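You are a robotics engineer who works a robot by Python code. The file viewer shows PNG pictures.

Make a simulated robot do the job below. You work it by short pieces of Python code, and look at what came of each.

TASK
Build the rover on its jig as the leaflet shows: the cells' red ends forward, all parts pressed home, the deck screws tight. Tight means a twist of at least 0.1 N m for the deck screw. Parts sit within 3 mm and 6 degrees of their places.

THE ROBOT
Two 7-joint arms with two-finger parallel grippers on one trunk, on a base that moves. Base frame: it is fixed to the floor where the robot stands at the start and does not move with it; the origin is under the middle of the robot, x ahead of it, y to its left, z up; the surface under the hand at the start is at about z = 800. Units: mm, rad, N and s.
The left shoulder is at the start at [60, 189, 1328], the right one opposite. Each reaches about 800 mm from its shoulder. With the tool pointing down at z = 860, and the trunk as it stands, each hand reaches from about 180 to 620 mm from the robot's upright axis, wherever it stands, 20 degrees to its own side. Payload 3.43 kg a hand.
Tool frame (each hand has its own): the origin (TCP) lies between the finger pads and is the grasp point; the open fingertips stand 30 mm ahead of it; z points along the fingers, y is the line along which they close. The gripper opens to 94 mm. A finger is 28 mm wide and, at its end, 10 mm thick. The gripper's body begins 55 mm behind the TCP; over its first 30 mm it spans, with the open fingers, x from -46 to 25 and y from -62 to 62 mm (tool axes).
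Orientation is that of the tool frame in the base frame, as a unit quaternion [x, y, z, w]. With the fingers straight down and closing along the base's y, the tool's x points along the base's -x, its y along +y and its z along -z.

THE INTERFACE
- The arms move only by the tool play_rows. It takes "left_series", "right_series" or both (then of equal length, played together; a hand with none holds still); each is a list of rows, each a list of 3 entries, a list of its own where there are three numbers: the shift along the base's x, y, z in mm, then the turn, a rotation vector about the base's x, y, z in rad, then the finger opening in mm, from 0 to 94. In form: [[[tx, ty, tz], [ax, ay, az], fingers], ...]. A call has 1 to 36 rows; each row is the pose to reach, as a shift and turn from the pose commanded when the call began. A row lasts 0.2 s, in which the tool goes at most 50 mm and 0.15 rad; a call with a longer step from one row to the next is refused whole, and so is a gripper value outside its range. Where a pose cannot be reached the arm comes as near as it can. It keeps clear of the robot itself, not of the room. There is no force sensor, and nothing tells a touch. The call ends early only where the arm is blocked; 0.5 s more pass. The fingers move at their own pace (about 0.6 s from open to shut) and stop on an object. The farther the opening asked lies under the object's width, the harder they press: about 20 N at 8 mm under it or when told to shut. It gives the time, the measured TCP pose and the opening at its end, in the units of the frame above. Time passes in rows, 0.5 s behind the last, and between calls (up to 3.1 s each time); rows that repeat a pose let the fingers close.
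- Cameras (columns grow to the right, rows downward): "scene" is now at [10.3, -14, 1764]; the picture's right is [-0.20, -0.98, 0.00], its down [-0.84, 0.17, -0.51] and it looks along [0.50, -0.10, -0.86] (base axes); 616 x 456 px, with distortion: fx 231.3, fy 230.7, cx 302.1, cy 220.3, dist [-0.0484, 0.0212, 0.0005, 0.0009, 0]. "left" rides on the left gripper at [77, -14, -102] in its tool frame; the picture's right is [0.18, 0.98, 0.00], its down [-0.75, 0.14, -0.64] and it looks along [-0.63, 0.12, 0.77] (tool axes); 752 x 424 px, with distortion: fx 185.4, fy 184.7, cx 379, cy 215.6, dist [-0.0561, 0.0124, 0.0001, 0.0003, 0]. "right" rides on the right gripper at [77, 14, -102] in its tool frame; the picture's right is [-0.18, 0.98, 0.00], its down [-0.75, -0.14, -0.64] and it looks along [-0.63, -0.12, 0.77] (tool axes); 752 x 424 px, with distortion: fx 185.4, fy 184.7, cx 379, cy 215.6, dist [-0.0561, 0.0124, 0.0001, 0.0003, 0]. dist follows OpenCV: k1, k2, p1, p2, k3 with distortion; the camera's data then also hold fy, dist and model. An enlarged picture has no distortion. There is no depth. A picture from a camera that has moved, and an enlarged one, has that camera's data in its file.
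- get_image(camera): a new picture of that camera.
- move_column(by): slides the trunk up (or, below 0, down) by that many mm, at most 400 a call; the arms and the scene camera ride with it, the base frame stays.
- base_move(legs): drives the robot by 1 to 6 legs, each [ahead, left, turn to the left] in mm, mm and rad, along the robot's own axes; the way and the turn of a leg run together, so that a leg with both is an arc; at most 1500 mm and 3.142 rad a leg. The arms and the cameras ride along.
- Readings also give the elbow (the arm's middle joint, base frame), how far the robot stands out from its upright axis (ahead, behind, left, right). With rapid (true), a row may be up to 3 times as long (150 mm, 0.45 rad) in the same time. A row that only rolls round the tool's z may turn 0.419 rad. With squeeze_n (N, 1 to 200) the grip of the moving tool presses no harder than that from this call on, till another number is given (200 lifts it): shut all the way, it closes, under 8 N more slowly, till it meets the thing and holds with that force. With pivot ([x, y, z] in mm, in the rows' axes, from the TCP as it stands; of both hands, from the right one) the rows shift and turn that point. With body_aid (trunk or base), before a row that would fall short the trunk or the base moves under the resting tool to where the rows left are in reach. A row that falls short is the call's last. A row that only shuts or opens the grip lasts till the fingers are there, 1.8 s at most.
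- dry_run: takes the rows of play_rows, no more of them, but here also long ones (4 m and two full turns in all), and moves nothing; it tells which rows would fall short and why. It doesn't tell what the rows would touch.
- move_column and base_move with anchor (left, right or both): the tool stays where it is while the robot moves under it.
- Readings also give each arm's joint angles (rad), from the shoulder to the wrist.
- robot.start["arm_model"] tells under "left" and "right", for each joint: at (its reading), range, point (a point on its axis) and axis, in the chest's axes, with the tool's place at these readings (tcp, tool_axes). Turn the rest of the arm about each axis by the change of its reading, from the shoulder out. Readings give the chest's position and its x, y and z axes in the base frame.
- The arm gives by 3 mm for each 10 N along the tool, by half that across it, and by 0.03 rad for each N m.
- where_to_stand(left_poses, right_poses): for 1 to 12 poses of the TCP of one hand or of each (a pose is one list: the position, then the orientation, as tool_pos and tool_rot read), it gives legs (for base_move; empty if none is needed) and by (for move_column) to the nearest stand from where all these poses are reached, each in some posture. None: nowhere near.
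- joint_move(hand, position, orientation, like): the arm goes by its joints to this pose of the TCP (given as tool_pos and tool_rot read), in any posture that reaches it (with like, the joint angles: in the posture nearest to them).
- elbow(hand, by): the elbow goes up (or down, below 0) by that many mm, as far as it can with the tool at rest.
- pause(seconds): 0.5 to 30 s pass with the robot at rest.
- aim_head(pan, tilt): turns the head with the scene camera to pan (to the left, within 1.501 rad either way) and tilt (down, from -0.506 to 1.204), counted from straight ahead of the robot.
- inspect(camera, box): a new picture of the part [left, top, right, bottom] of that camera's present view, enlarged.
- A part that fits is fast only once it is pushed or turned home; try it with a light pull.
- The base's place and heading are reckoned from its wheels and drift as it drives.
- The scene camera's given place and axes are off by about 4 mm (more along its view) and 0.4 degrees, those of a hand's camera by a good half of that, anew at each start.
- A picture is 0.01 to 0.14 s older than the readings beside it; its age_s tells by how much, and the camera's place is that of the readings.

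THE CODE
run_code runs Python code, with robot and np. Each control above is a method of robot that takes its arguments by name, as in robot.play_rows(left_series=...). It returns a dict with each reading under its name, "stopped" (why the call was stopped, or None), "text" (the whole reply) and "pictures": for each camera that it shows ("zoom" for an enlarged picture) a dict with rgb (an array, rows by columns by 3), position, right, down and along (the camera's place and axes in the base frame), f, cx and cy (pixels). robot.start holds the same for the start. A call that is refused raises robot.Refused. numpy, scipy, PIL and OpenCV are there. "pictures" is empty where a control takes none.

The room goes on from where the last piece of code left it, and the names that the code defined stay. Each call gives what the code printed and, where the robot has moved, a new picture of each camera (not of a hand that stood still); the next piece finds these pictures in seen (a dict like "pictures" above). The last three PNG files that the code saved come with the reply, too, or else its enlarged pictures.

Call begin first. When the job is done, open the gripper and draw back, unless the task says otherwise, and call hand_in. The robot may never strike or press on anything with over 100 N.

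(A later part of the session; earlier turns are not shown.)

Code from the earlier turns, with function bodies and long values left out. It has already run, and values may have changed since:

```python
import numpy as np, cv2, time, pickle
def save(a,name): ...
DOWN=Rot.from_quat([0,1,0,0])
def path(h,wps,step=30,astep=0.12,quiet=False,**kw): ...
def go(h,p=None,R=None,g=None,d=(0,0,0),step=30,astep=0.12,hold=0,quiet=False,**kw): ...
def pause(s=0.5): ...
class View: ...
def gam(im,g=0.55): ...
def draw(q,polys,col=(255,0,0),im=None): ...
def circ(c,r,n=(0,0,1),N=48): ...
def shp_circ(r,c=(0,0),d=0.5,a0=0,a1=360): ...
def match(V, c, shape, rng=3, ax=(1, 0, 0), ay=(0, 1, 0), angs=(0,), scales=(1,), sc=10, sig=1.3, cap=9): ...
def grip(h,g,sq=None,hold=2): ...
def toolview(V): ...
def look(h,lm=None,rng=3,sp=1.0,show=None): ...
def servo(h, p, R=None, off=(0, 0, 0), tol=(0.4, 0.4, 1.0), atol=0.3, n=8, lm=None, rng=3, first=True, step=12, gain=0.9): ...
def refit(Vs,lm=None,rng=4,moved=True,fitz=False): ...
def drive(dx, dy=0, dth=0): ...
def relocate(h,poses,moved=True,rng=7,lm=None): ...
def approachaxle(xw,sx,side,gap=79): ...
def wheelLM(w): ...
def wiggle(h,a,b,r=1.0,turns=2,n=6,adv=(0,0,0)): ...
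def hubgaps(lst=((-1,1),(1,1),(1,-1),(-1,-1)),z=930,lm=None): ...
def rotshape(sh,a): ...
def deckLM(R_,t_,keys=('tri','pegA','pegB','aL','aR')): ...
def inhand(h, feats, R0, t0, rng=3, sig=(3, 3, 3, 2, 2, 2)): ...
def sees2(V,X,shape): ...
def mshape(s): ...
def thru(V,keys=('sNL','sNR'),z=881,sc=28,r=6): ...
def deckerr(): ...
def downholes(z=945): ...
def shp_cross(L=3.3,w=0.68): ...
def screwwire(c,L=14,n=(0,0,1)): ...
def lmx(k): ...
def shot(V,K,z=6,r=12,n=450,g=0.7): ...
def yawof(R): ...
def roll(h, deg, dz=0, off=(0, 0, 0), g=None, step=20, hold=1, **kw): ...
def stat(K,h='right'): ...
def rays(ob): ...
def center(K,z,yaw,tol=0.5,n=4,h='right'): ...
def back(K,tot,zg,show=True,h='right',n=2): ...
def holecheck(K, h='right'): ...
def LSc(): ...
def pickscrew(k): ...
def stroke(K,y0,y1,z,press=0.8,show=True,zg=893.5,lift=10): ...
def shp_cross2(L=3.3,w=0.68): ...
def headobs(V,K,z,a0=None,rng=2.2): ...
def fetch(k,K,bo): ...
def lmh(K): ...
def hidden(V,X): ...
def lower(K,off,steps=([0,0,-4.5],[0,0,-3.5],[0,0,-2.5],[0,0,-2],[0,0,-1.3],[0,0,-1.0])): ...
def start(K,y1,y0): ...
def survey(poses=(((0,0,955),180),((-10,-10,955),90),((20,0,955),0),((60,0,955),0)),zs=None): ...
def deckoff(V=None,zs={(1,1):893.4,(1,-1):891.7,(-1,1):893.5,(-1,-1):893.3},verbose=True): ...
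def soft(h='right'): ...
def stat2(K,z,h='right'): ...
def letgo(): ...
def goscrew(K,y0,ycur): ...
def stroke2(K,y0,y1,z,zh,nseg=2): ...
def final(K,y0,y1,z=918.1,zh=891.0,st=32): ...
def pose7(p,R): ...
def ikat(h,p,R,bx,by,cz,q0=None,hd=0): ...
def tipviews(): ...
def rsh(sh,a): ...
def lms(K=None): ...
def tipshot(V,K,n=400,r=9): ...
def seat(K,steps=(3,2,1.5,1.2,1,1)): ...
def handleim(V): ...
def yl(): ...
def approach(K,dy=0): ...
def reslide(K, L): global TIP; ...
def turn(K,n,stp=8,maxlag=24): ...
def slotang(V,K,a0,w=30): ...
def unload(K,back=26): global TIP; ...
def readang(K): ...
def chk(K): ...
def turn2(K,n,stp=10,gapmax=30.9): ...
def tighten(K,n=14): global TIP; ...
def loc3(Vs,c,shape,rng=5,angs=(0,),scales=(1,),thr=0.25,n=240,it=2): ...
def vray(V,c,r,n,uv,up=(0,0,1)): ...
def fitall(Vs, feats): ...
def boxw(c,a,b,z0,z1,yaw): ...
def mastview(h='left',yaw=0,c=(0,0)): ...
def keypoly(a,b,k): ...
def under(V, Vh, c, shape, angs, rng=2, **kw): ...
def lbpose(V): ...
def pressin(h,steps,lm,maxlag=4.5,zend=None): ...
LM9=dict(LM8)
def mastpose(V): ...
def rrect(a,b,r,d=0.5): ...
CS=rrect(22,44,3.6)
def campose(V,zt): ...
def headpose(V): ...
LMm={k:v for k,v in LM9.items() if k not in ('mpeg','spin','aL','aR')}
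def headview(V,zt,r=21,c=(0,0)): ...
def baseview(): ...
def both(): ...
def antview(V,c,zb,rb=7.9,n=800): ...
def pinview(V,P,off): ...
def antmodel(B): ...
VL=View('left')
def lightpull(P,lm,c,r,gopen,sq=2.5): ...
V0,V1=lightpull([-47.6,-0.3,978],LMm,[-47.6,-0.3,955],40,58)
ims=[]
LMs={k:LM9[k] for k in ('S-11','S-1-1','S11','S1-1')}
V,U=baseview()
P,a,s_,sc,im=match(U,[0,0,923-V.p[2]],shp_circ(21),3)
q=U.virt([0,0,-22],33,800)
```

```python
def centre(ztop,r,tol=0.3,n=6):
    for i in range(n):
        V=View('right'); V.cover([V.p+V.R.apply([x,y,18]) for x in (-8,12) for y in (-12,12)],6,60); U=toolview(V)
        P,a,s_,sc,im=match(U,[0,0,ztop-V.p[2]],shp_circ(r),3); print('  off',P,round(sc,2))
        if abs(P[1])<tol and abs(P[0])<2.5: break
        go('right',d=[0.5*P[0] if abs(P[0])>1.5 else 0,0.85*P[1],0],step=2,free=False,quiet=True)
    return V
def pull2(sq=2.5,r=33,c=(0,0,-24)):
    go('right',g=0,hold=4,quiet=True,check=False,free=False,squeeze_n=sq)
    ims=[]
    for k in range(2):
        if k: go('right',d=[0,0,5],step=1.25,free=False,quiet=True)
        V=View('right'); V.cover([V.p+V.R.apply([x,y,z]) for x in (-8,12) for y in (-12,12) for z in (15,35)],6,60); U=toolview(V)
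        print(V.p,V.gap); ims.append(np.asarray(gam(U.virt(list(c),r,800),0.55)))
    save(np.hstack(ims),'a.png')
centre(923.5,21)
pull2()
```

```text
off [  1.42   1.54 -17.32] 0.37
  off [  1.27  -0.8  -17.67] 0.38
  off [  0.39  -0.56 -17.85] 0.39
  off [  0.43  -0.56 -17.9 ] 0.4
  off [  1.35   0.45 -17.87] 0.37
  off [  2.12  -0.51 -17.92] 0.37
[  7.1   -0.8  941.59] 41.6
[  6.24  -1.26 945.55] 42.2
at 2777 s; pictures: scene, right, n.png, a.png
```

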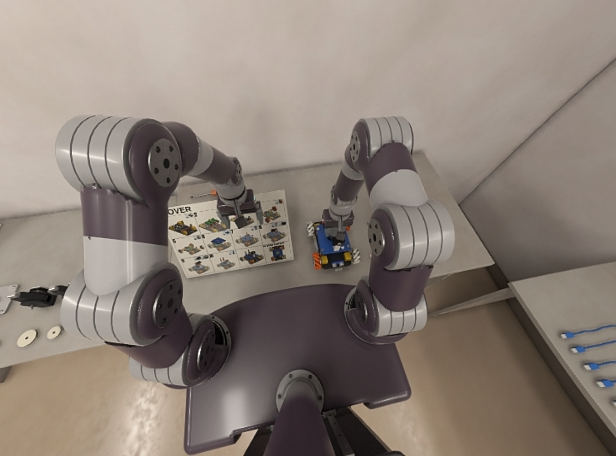

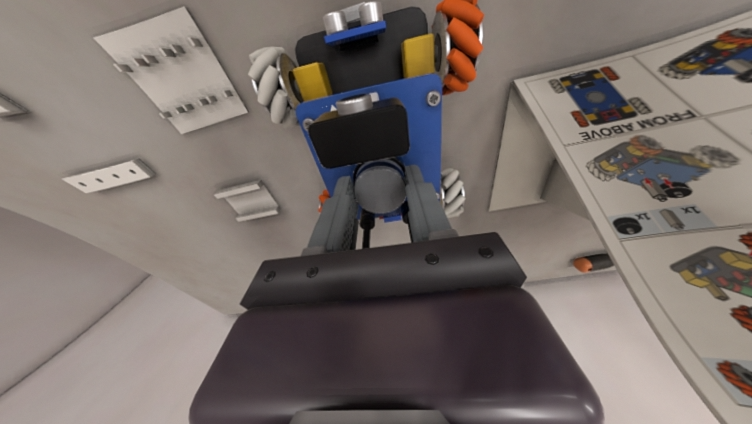

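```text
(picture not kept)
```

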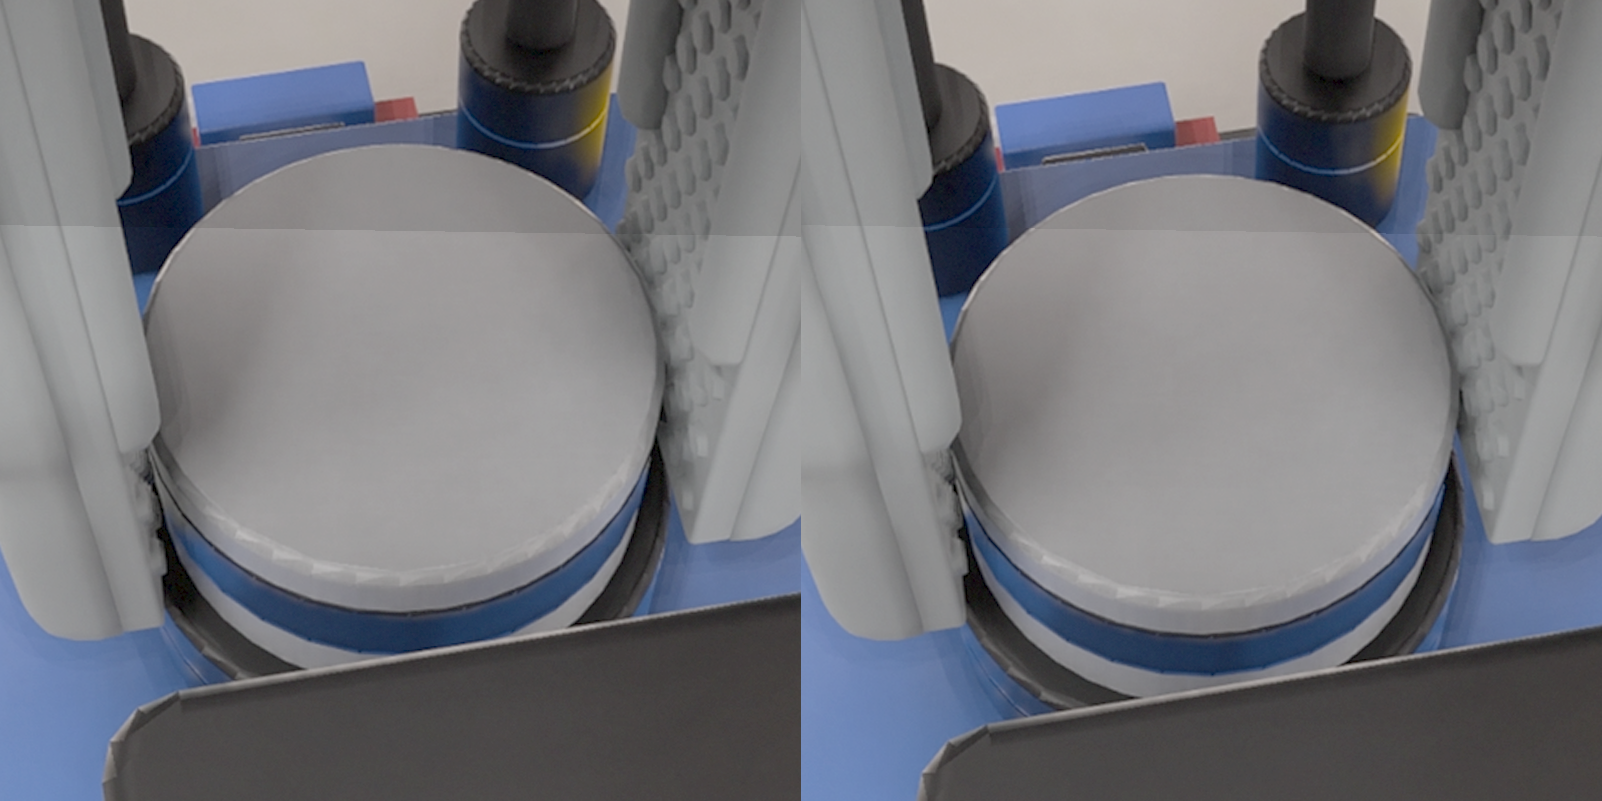

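```python
grip('right',58)
path('right',[dict(p=[6.5,-0.4,1000]),dict(p=[52.3,-22.3,1000],g=28)],step=14,free=False)
V=servo('right',[52.3,-22.3,990],DOWN,lm=LMs,tol=(1,0.8,2))
go('right',d=[0,0,-63],step=10,free=False)
centre(907.5,7.9,tol=0.4,n=4)
pull2(r=26,c=(0,0,-22))
```

```text
right gap 58.0
right meas [  51.78  -23.06 1000.86] err [-0.52 -0.76  0.86] roterr(deg) [-0.16  0.1  -0.14] gap 33.6 stopped None t 2780.2
servo 0 err [-0.64 -0.01  1.3 ] rot [ 0.11  0.11 -0.1 ] tcp [ 51.66 -22.31 991.3 ] loc {'S-11': 0.67, 'S-1-1': 0.47, 'S11': 0.55, 'S1-1': 0.51} gap 27.5
right meas [ 49.86 -24.39 926.46] err [-1.8  -2.08 -1.84] roterr(deg) [-0.08  0.12 -0.34] gap 27.5 stopped None t 2783.1
  off [  1.98   0.42 -20.11] 0.43
  off [  0.87  -0.69 -20.3 ] 0.42
  off [ -0.07   0.5  -19.85] 0.43
  off [ -0.08   0.5  -19.85] 0.43
[ 53.67 -23.5  927.99] 15.8
[ 53.23 -22.94 931.92] 15.8
at 2791 s; pictures: scene, right, n.png, a.png
```

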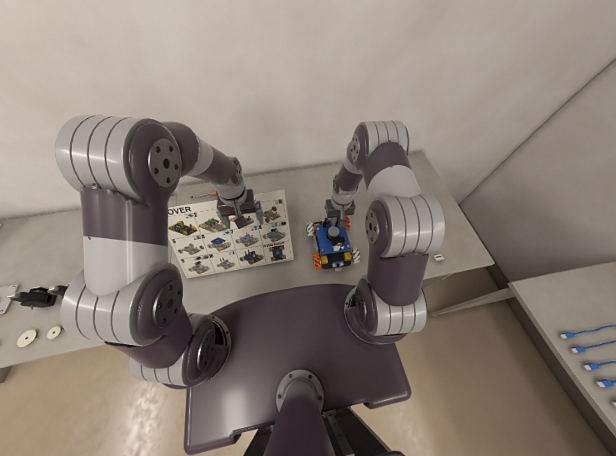

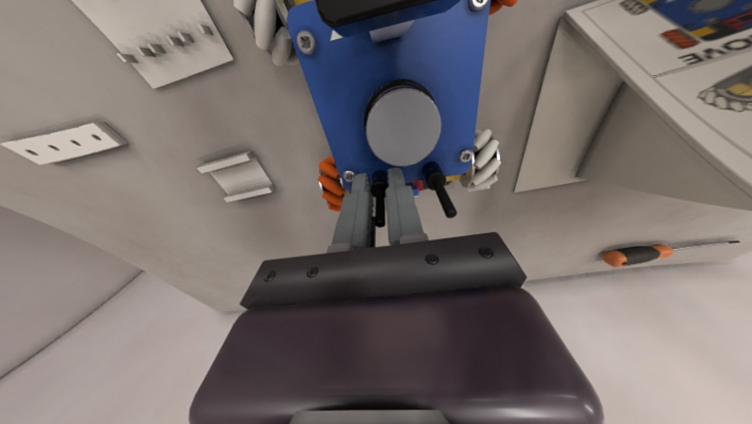

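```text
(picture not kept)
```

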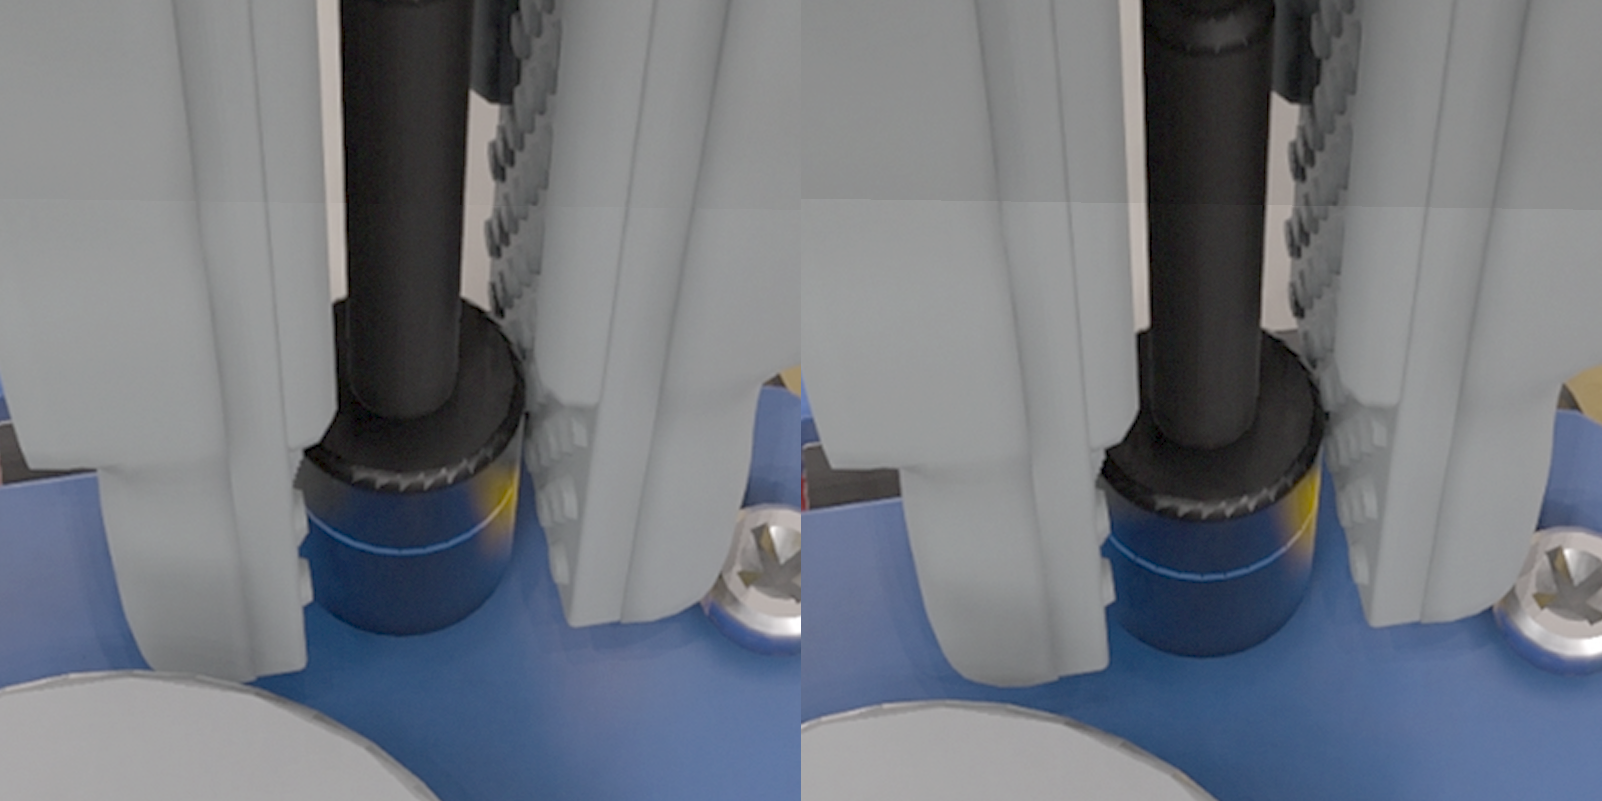

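```python
grip('right',28)
path('right',[dict(p=[52.3,-22.3,998]),dict(p=[52.3,21.5,998])],step=12,free=False)
V=servo('right',[52.5,21.6,990],DOWN,lm=LMs,tol=(1,0.8,2))
go('right',d=[0.8,0.3,-63],step=10,free=False)
centre(907.5,7.9,tol=0.4,n=4)
pull2(r=26,c=(0,0,-22))
```

```text
right gap 27.5
right meas [ 53.09  21.03 996.46] err [ 0.79 -0.47 -1.54] roterr(deg) [-0.07  0.23 -0.22] gap 27.5 stopped None t 2794.2
servo 1 err [-0.62  0.13 -0.36] rot [ 0.15 -0.03  0.25] tcp [ 51.88  21.73 989.64] loc {'S-11': 0.63, 'S-1-1': 0.18, 'S11': 0.53, 'S1-1': 0.51} gap 27.5
right meas [ 54.18  21.82 925.96] err [ 1.5  -0.21 -0.68] roterr(deg) [-0.03  0.01  0.01] gap 27.5 stopped None t 2798.2
  off [ -1.39  -0.85 -19.23] 0.4
  off [ -1.38  -0.87 -19.29] 0.4
  off [  0.71   0.94 -21.76] 0.39
  off [ -0.8    0.24 -19.99] 0.41
[ 52.77  20.15 927.13] 15.5
[ 53.2   21.69 932.44] 15.5
at 2805 s; pictures: scene, right, n.png, a.png
```

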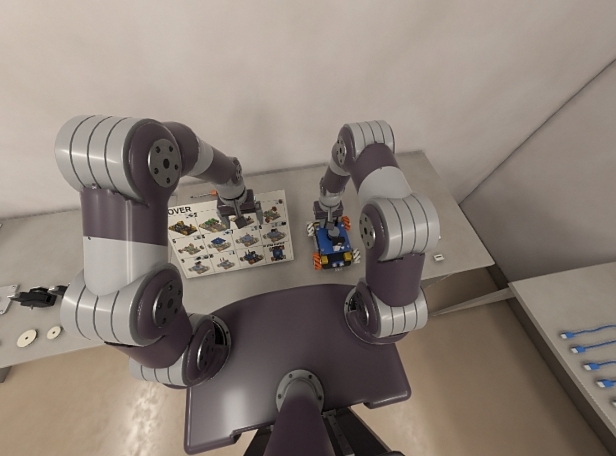

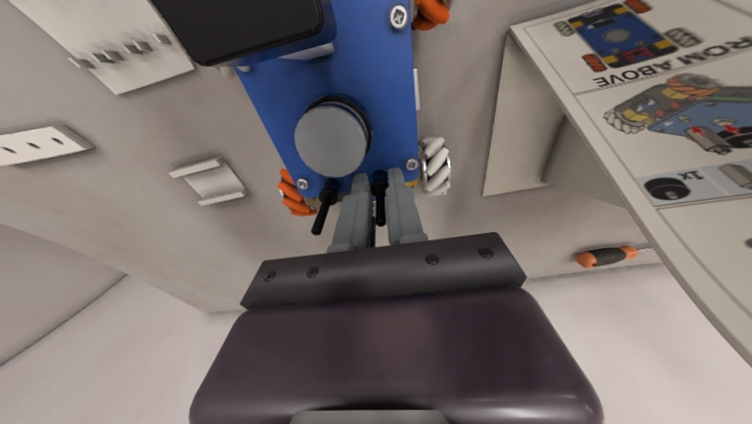

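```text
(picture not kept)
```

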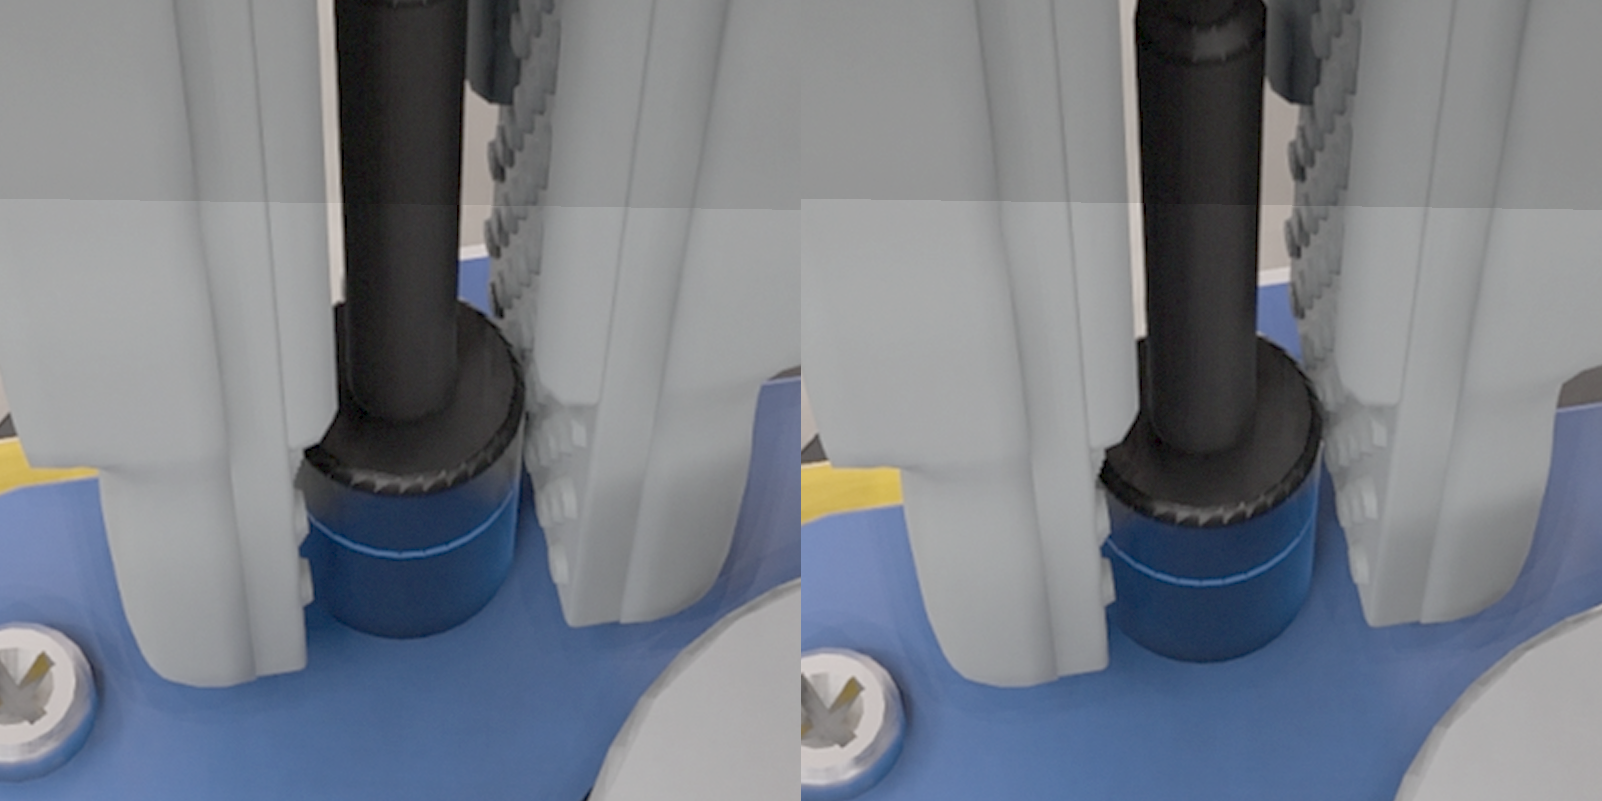

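```python
grip('right',28,sq=200)
go('right',d=[0,0,90],step=12,free=False)
go('right',p=[20,-10,1075],g=92,free=False)
V=look('right',lm=LMs,rng=5); print(V.p)
V.area(860,(-130,130),(-110,110))
q=V.virt([0,0,865],140,1100)
save(gam(q,0.7),'a.png')
r=robot.inspect(camera='left',box=[265,55,560,200])
from PIL import Image
Image.fromarray(np.asarray(r['pictures']['zoom']['rgb']).astype('uint8')[::-1,::-1]).save('b.png')
```

```text
right gap 27.4
right meas [  53.66   19.89 1021.66] err [ 0.99 -1.48  0.02] roterr(deg) [-0.02  0.13  0.01] gap 27.4 stopped None t 2808.5
right meas [  19.33  -11.24 1075.26] err [-0.67 -1.24  0.26] roterr(deg) [0.22 0.22 0.01] gap 91.5 stopped None t 2809.5
[  20.17  -10.9  1075.49]
at 2810 s; pictures: scene, right, n.png, a.png, b.png
```

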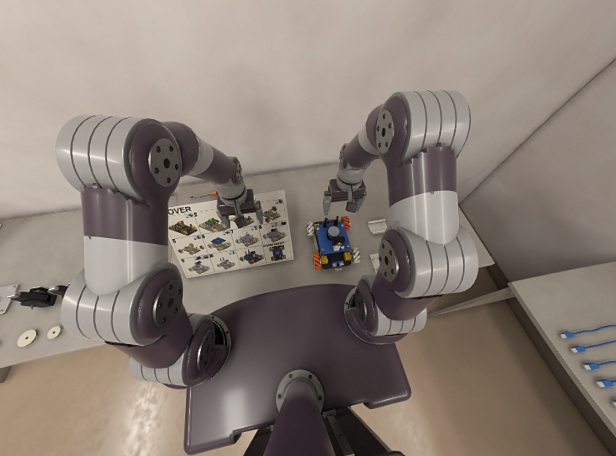

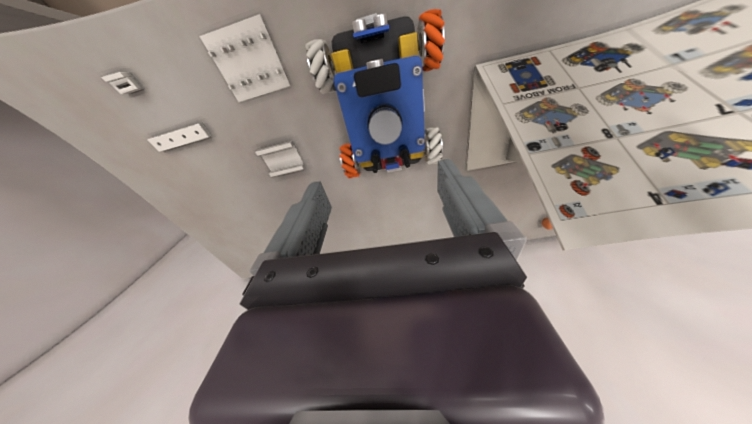

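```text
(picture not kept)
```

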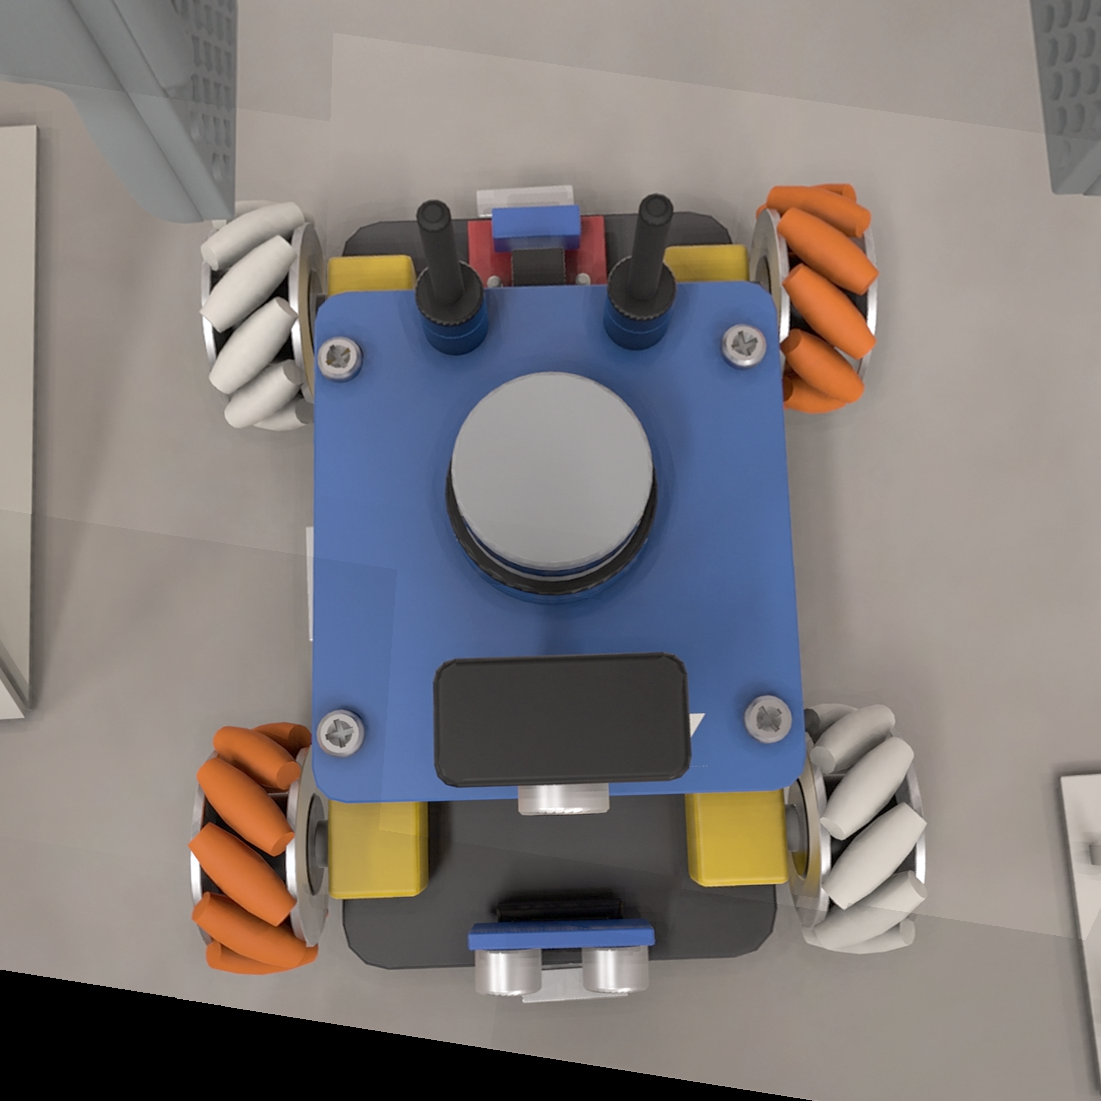

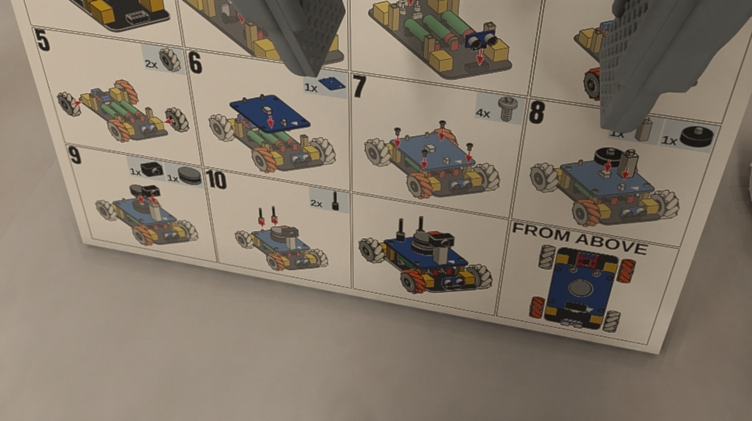

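```python
r=robot.inspect(camera='left',box=[295,65,425,135])
Image.fromarray(np.asarray(r['pictures']['zoom']['rgb']).astype('uint8')[::-1,::-1]).save('c.png')
go('right',p=[-20,-250,1010],R=DOWN,free=False)
V=View('right')
V.cover([[x,y,z] for x in (-80,0,80) for y in (-70,30) for z in (830,920)],6,60)
save(gam(V.virt([0,0,875],135,1300,asp=0.75),0.65),'a.png')
go('left',p=[-20,260,1050],R=DOWN,free=False)
VL=View('left')
VL.cover([[x,y,z] for x in (-80,0,80) for y in (70,-30) for z in (830,920)],6,60)
save(gam(VL.virt([0,0,875],135,1300,asp=0.75),0.65),'b.png')
import shutil; shutil.copy('c.png','d.png')
```

```text
right meas [ -18.83 -253.71 1009.86] err [ 1.17 -3.71 -0.14] roterr(deg) [ 0.23 -0.02 -0.32] gap 91.5 stopped None t 2812.4
left meas [ -18.76  260.66 1049.56] err [ 1.24  0.66 -0.44] roterr(deg) [ 0.23 -0.02  0.04] gap 89.3 stopped None t 2814.0
at 2814 s; pictures: scene, right, left, n.png, b.png, d.png
```

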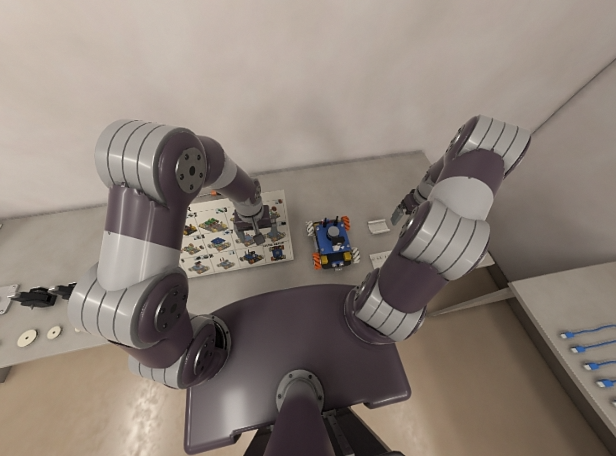

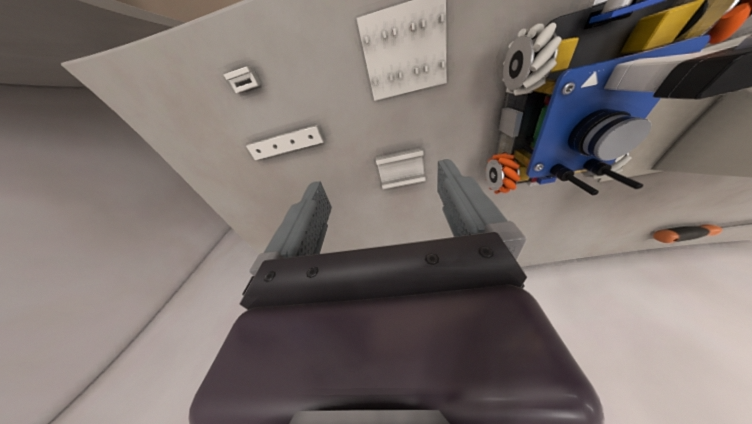

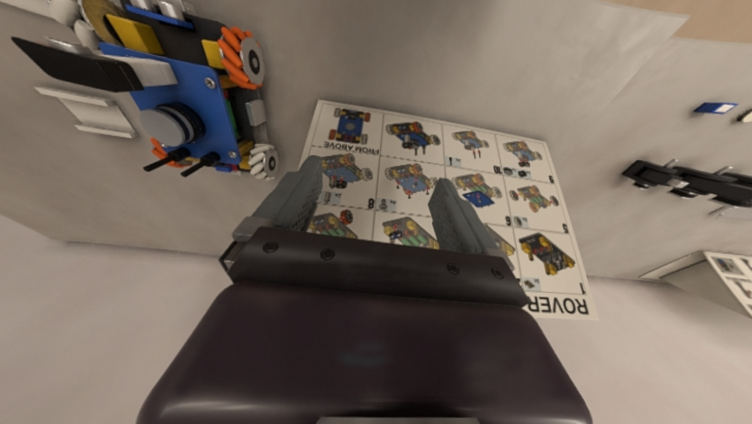

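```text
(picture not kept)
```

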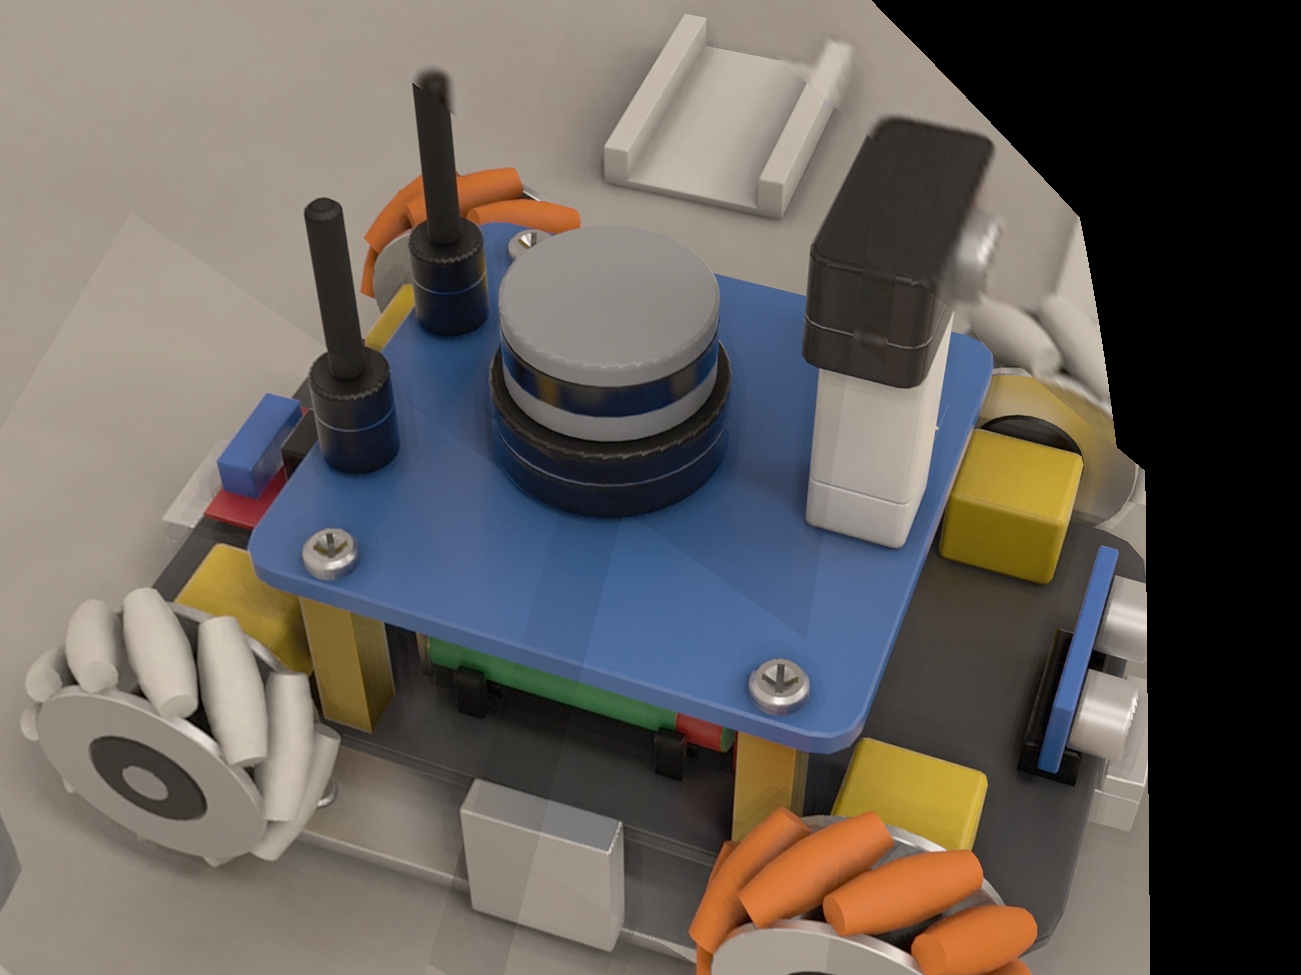

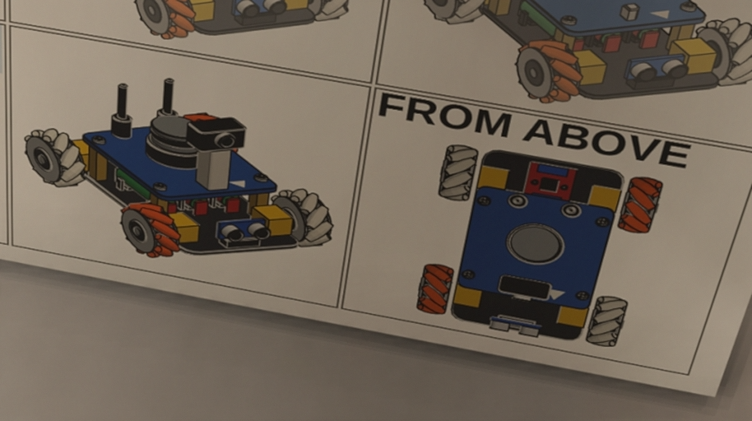

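```python
go('left',p=[-70,330,1160],g=92,free=False)
go('right',p=[-50,-230,1090],g=92,free=False)
pause(2)
r=robot.inspect(camera='scene',box=[170,160,440,310])
Image.fromarray(np.asarray(r['pictures']['zoom']['rgb']).astype('uint8')).save('e.png')
```

```text
left meas [ -70.57  328.95 1160.86] err [-0.57 -1.05  0.86] roterr(deg) [-0.13 -0.1   0.15] gap 89.3 stopped None t 2815.9
right meas [ -48.85 -229.53 1089.36] err [ 1.15  0.47 -0.64] roterr(deg) [ 0.22 -0.14 -0.32] gap 91.5 stopped None t 2817.1
at 2819 s; pictures: scene, right, left, e.png
```

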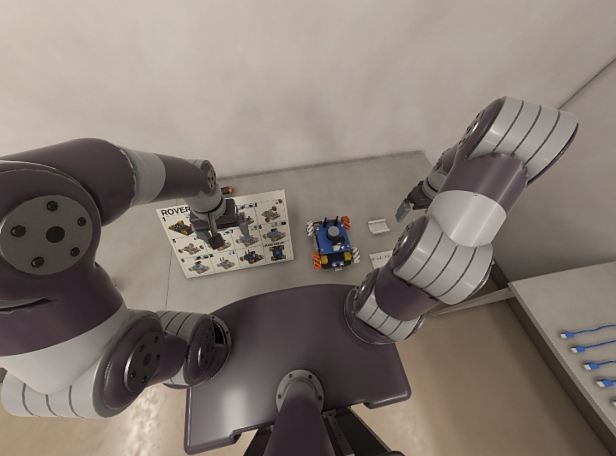

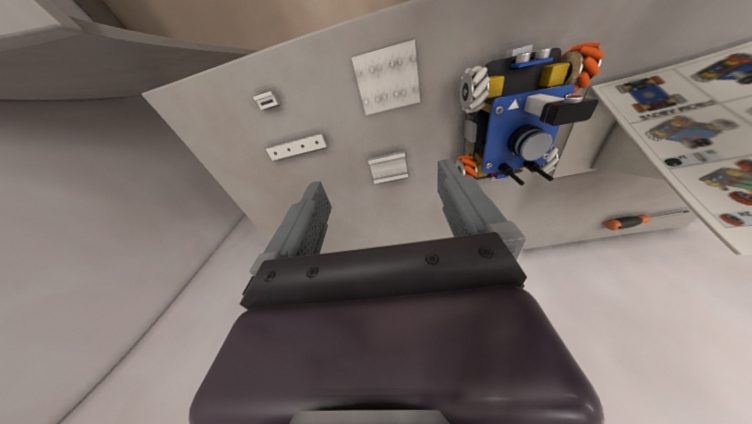

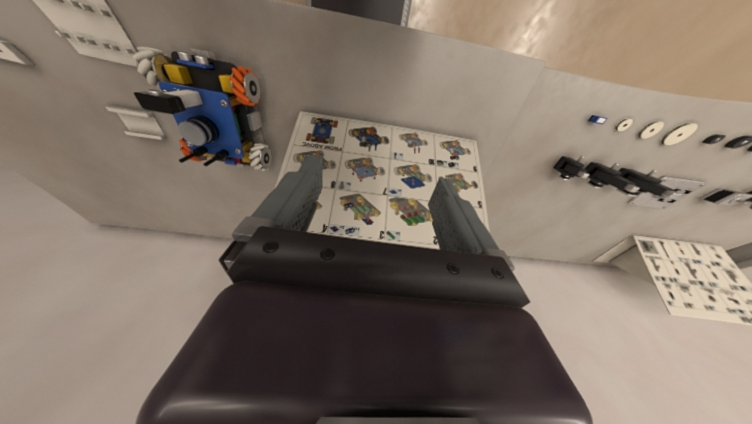

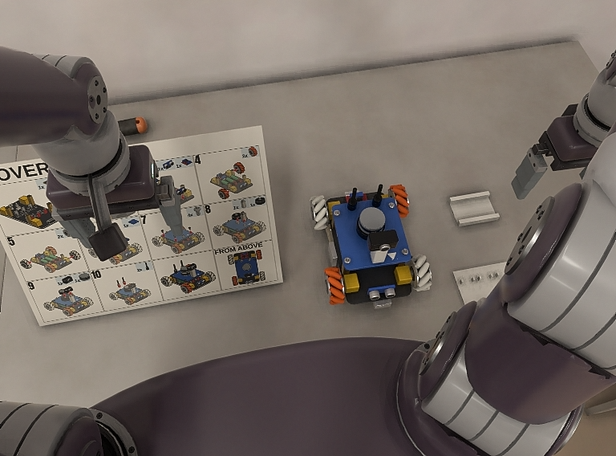

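Request:
hand_in()

```text
Handed in.
```

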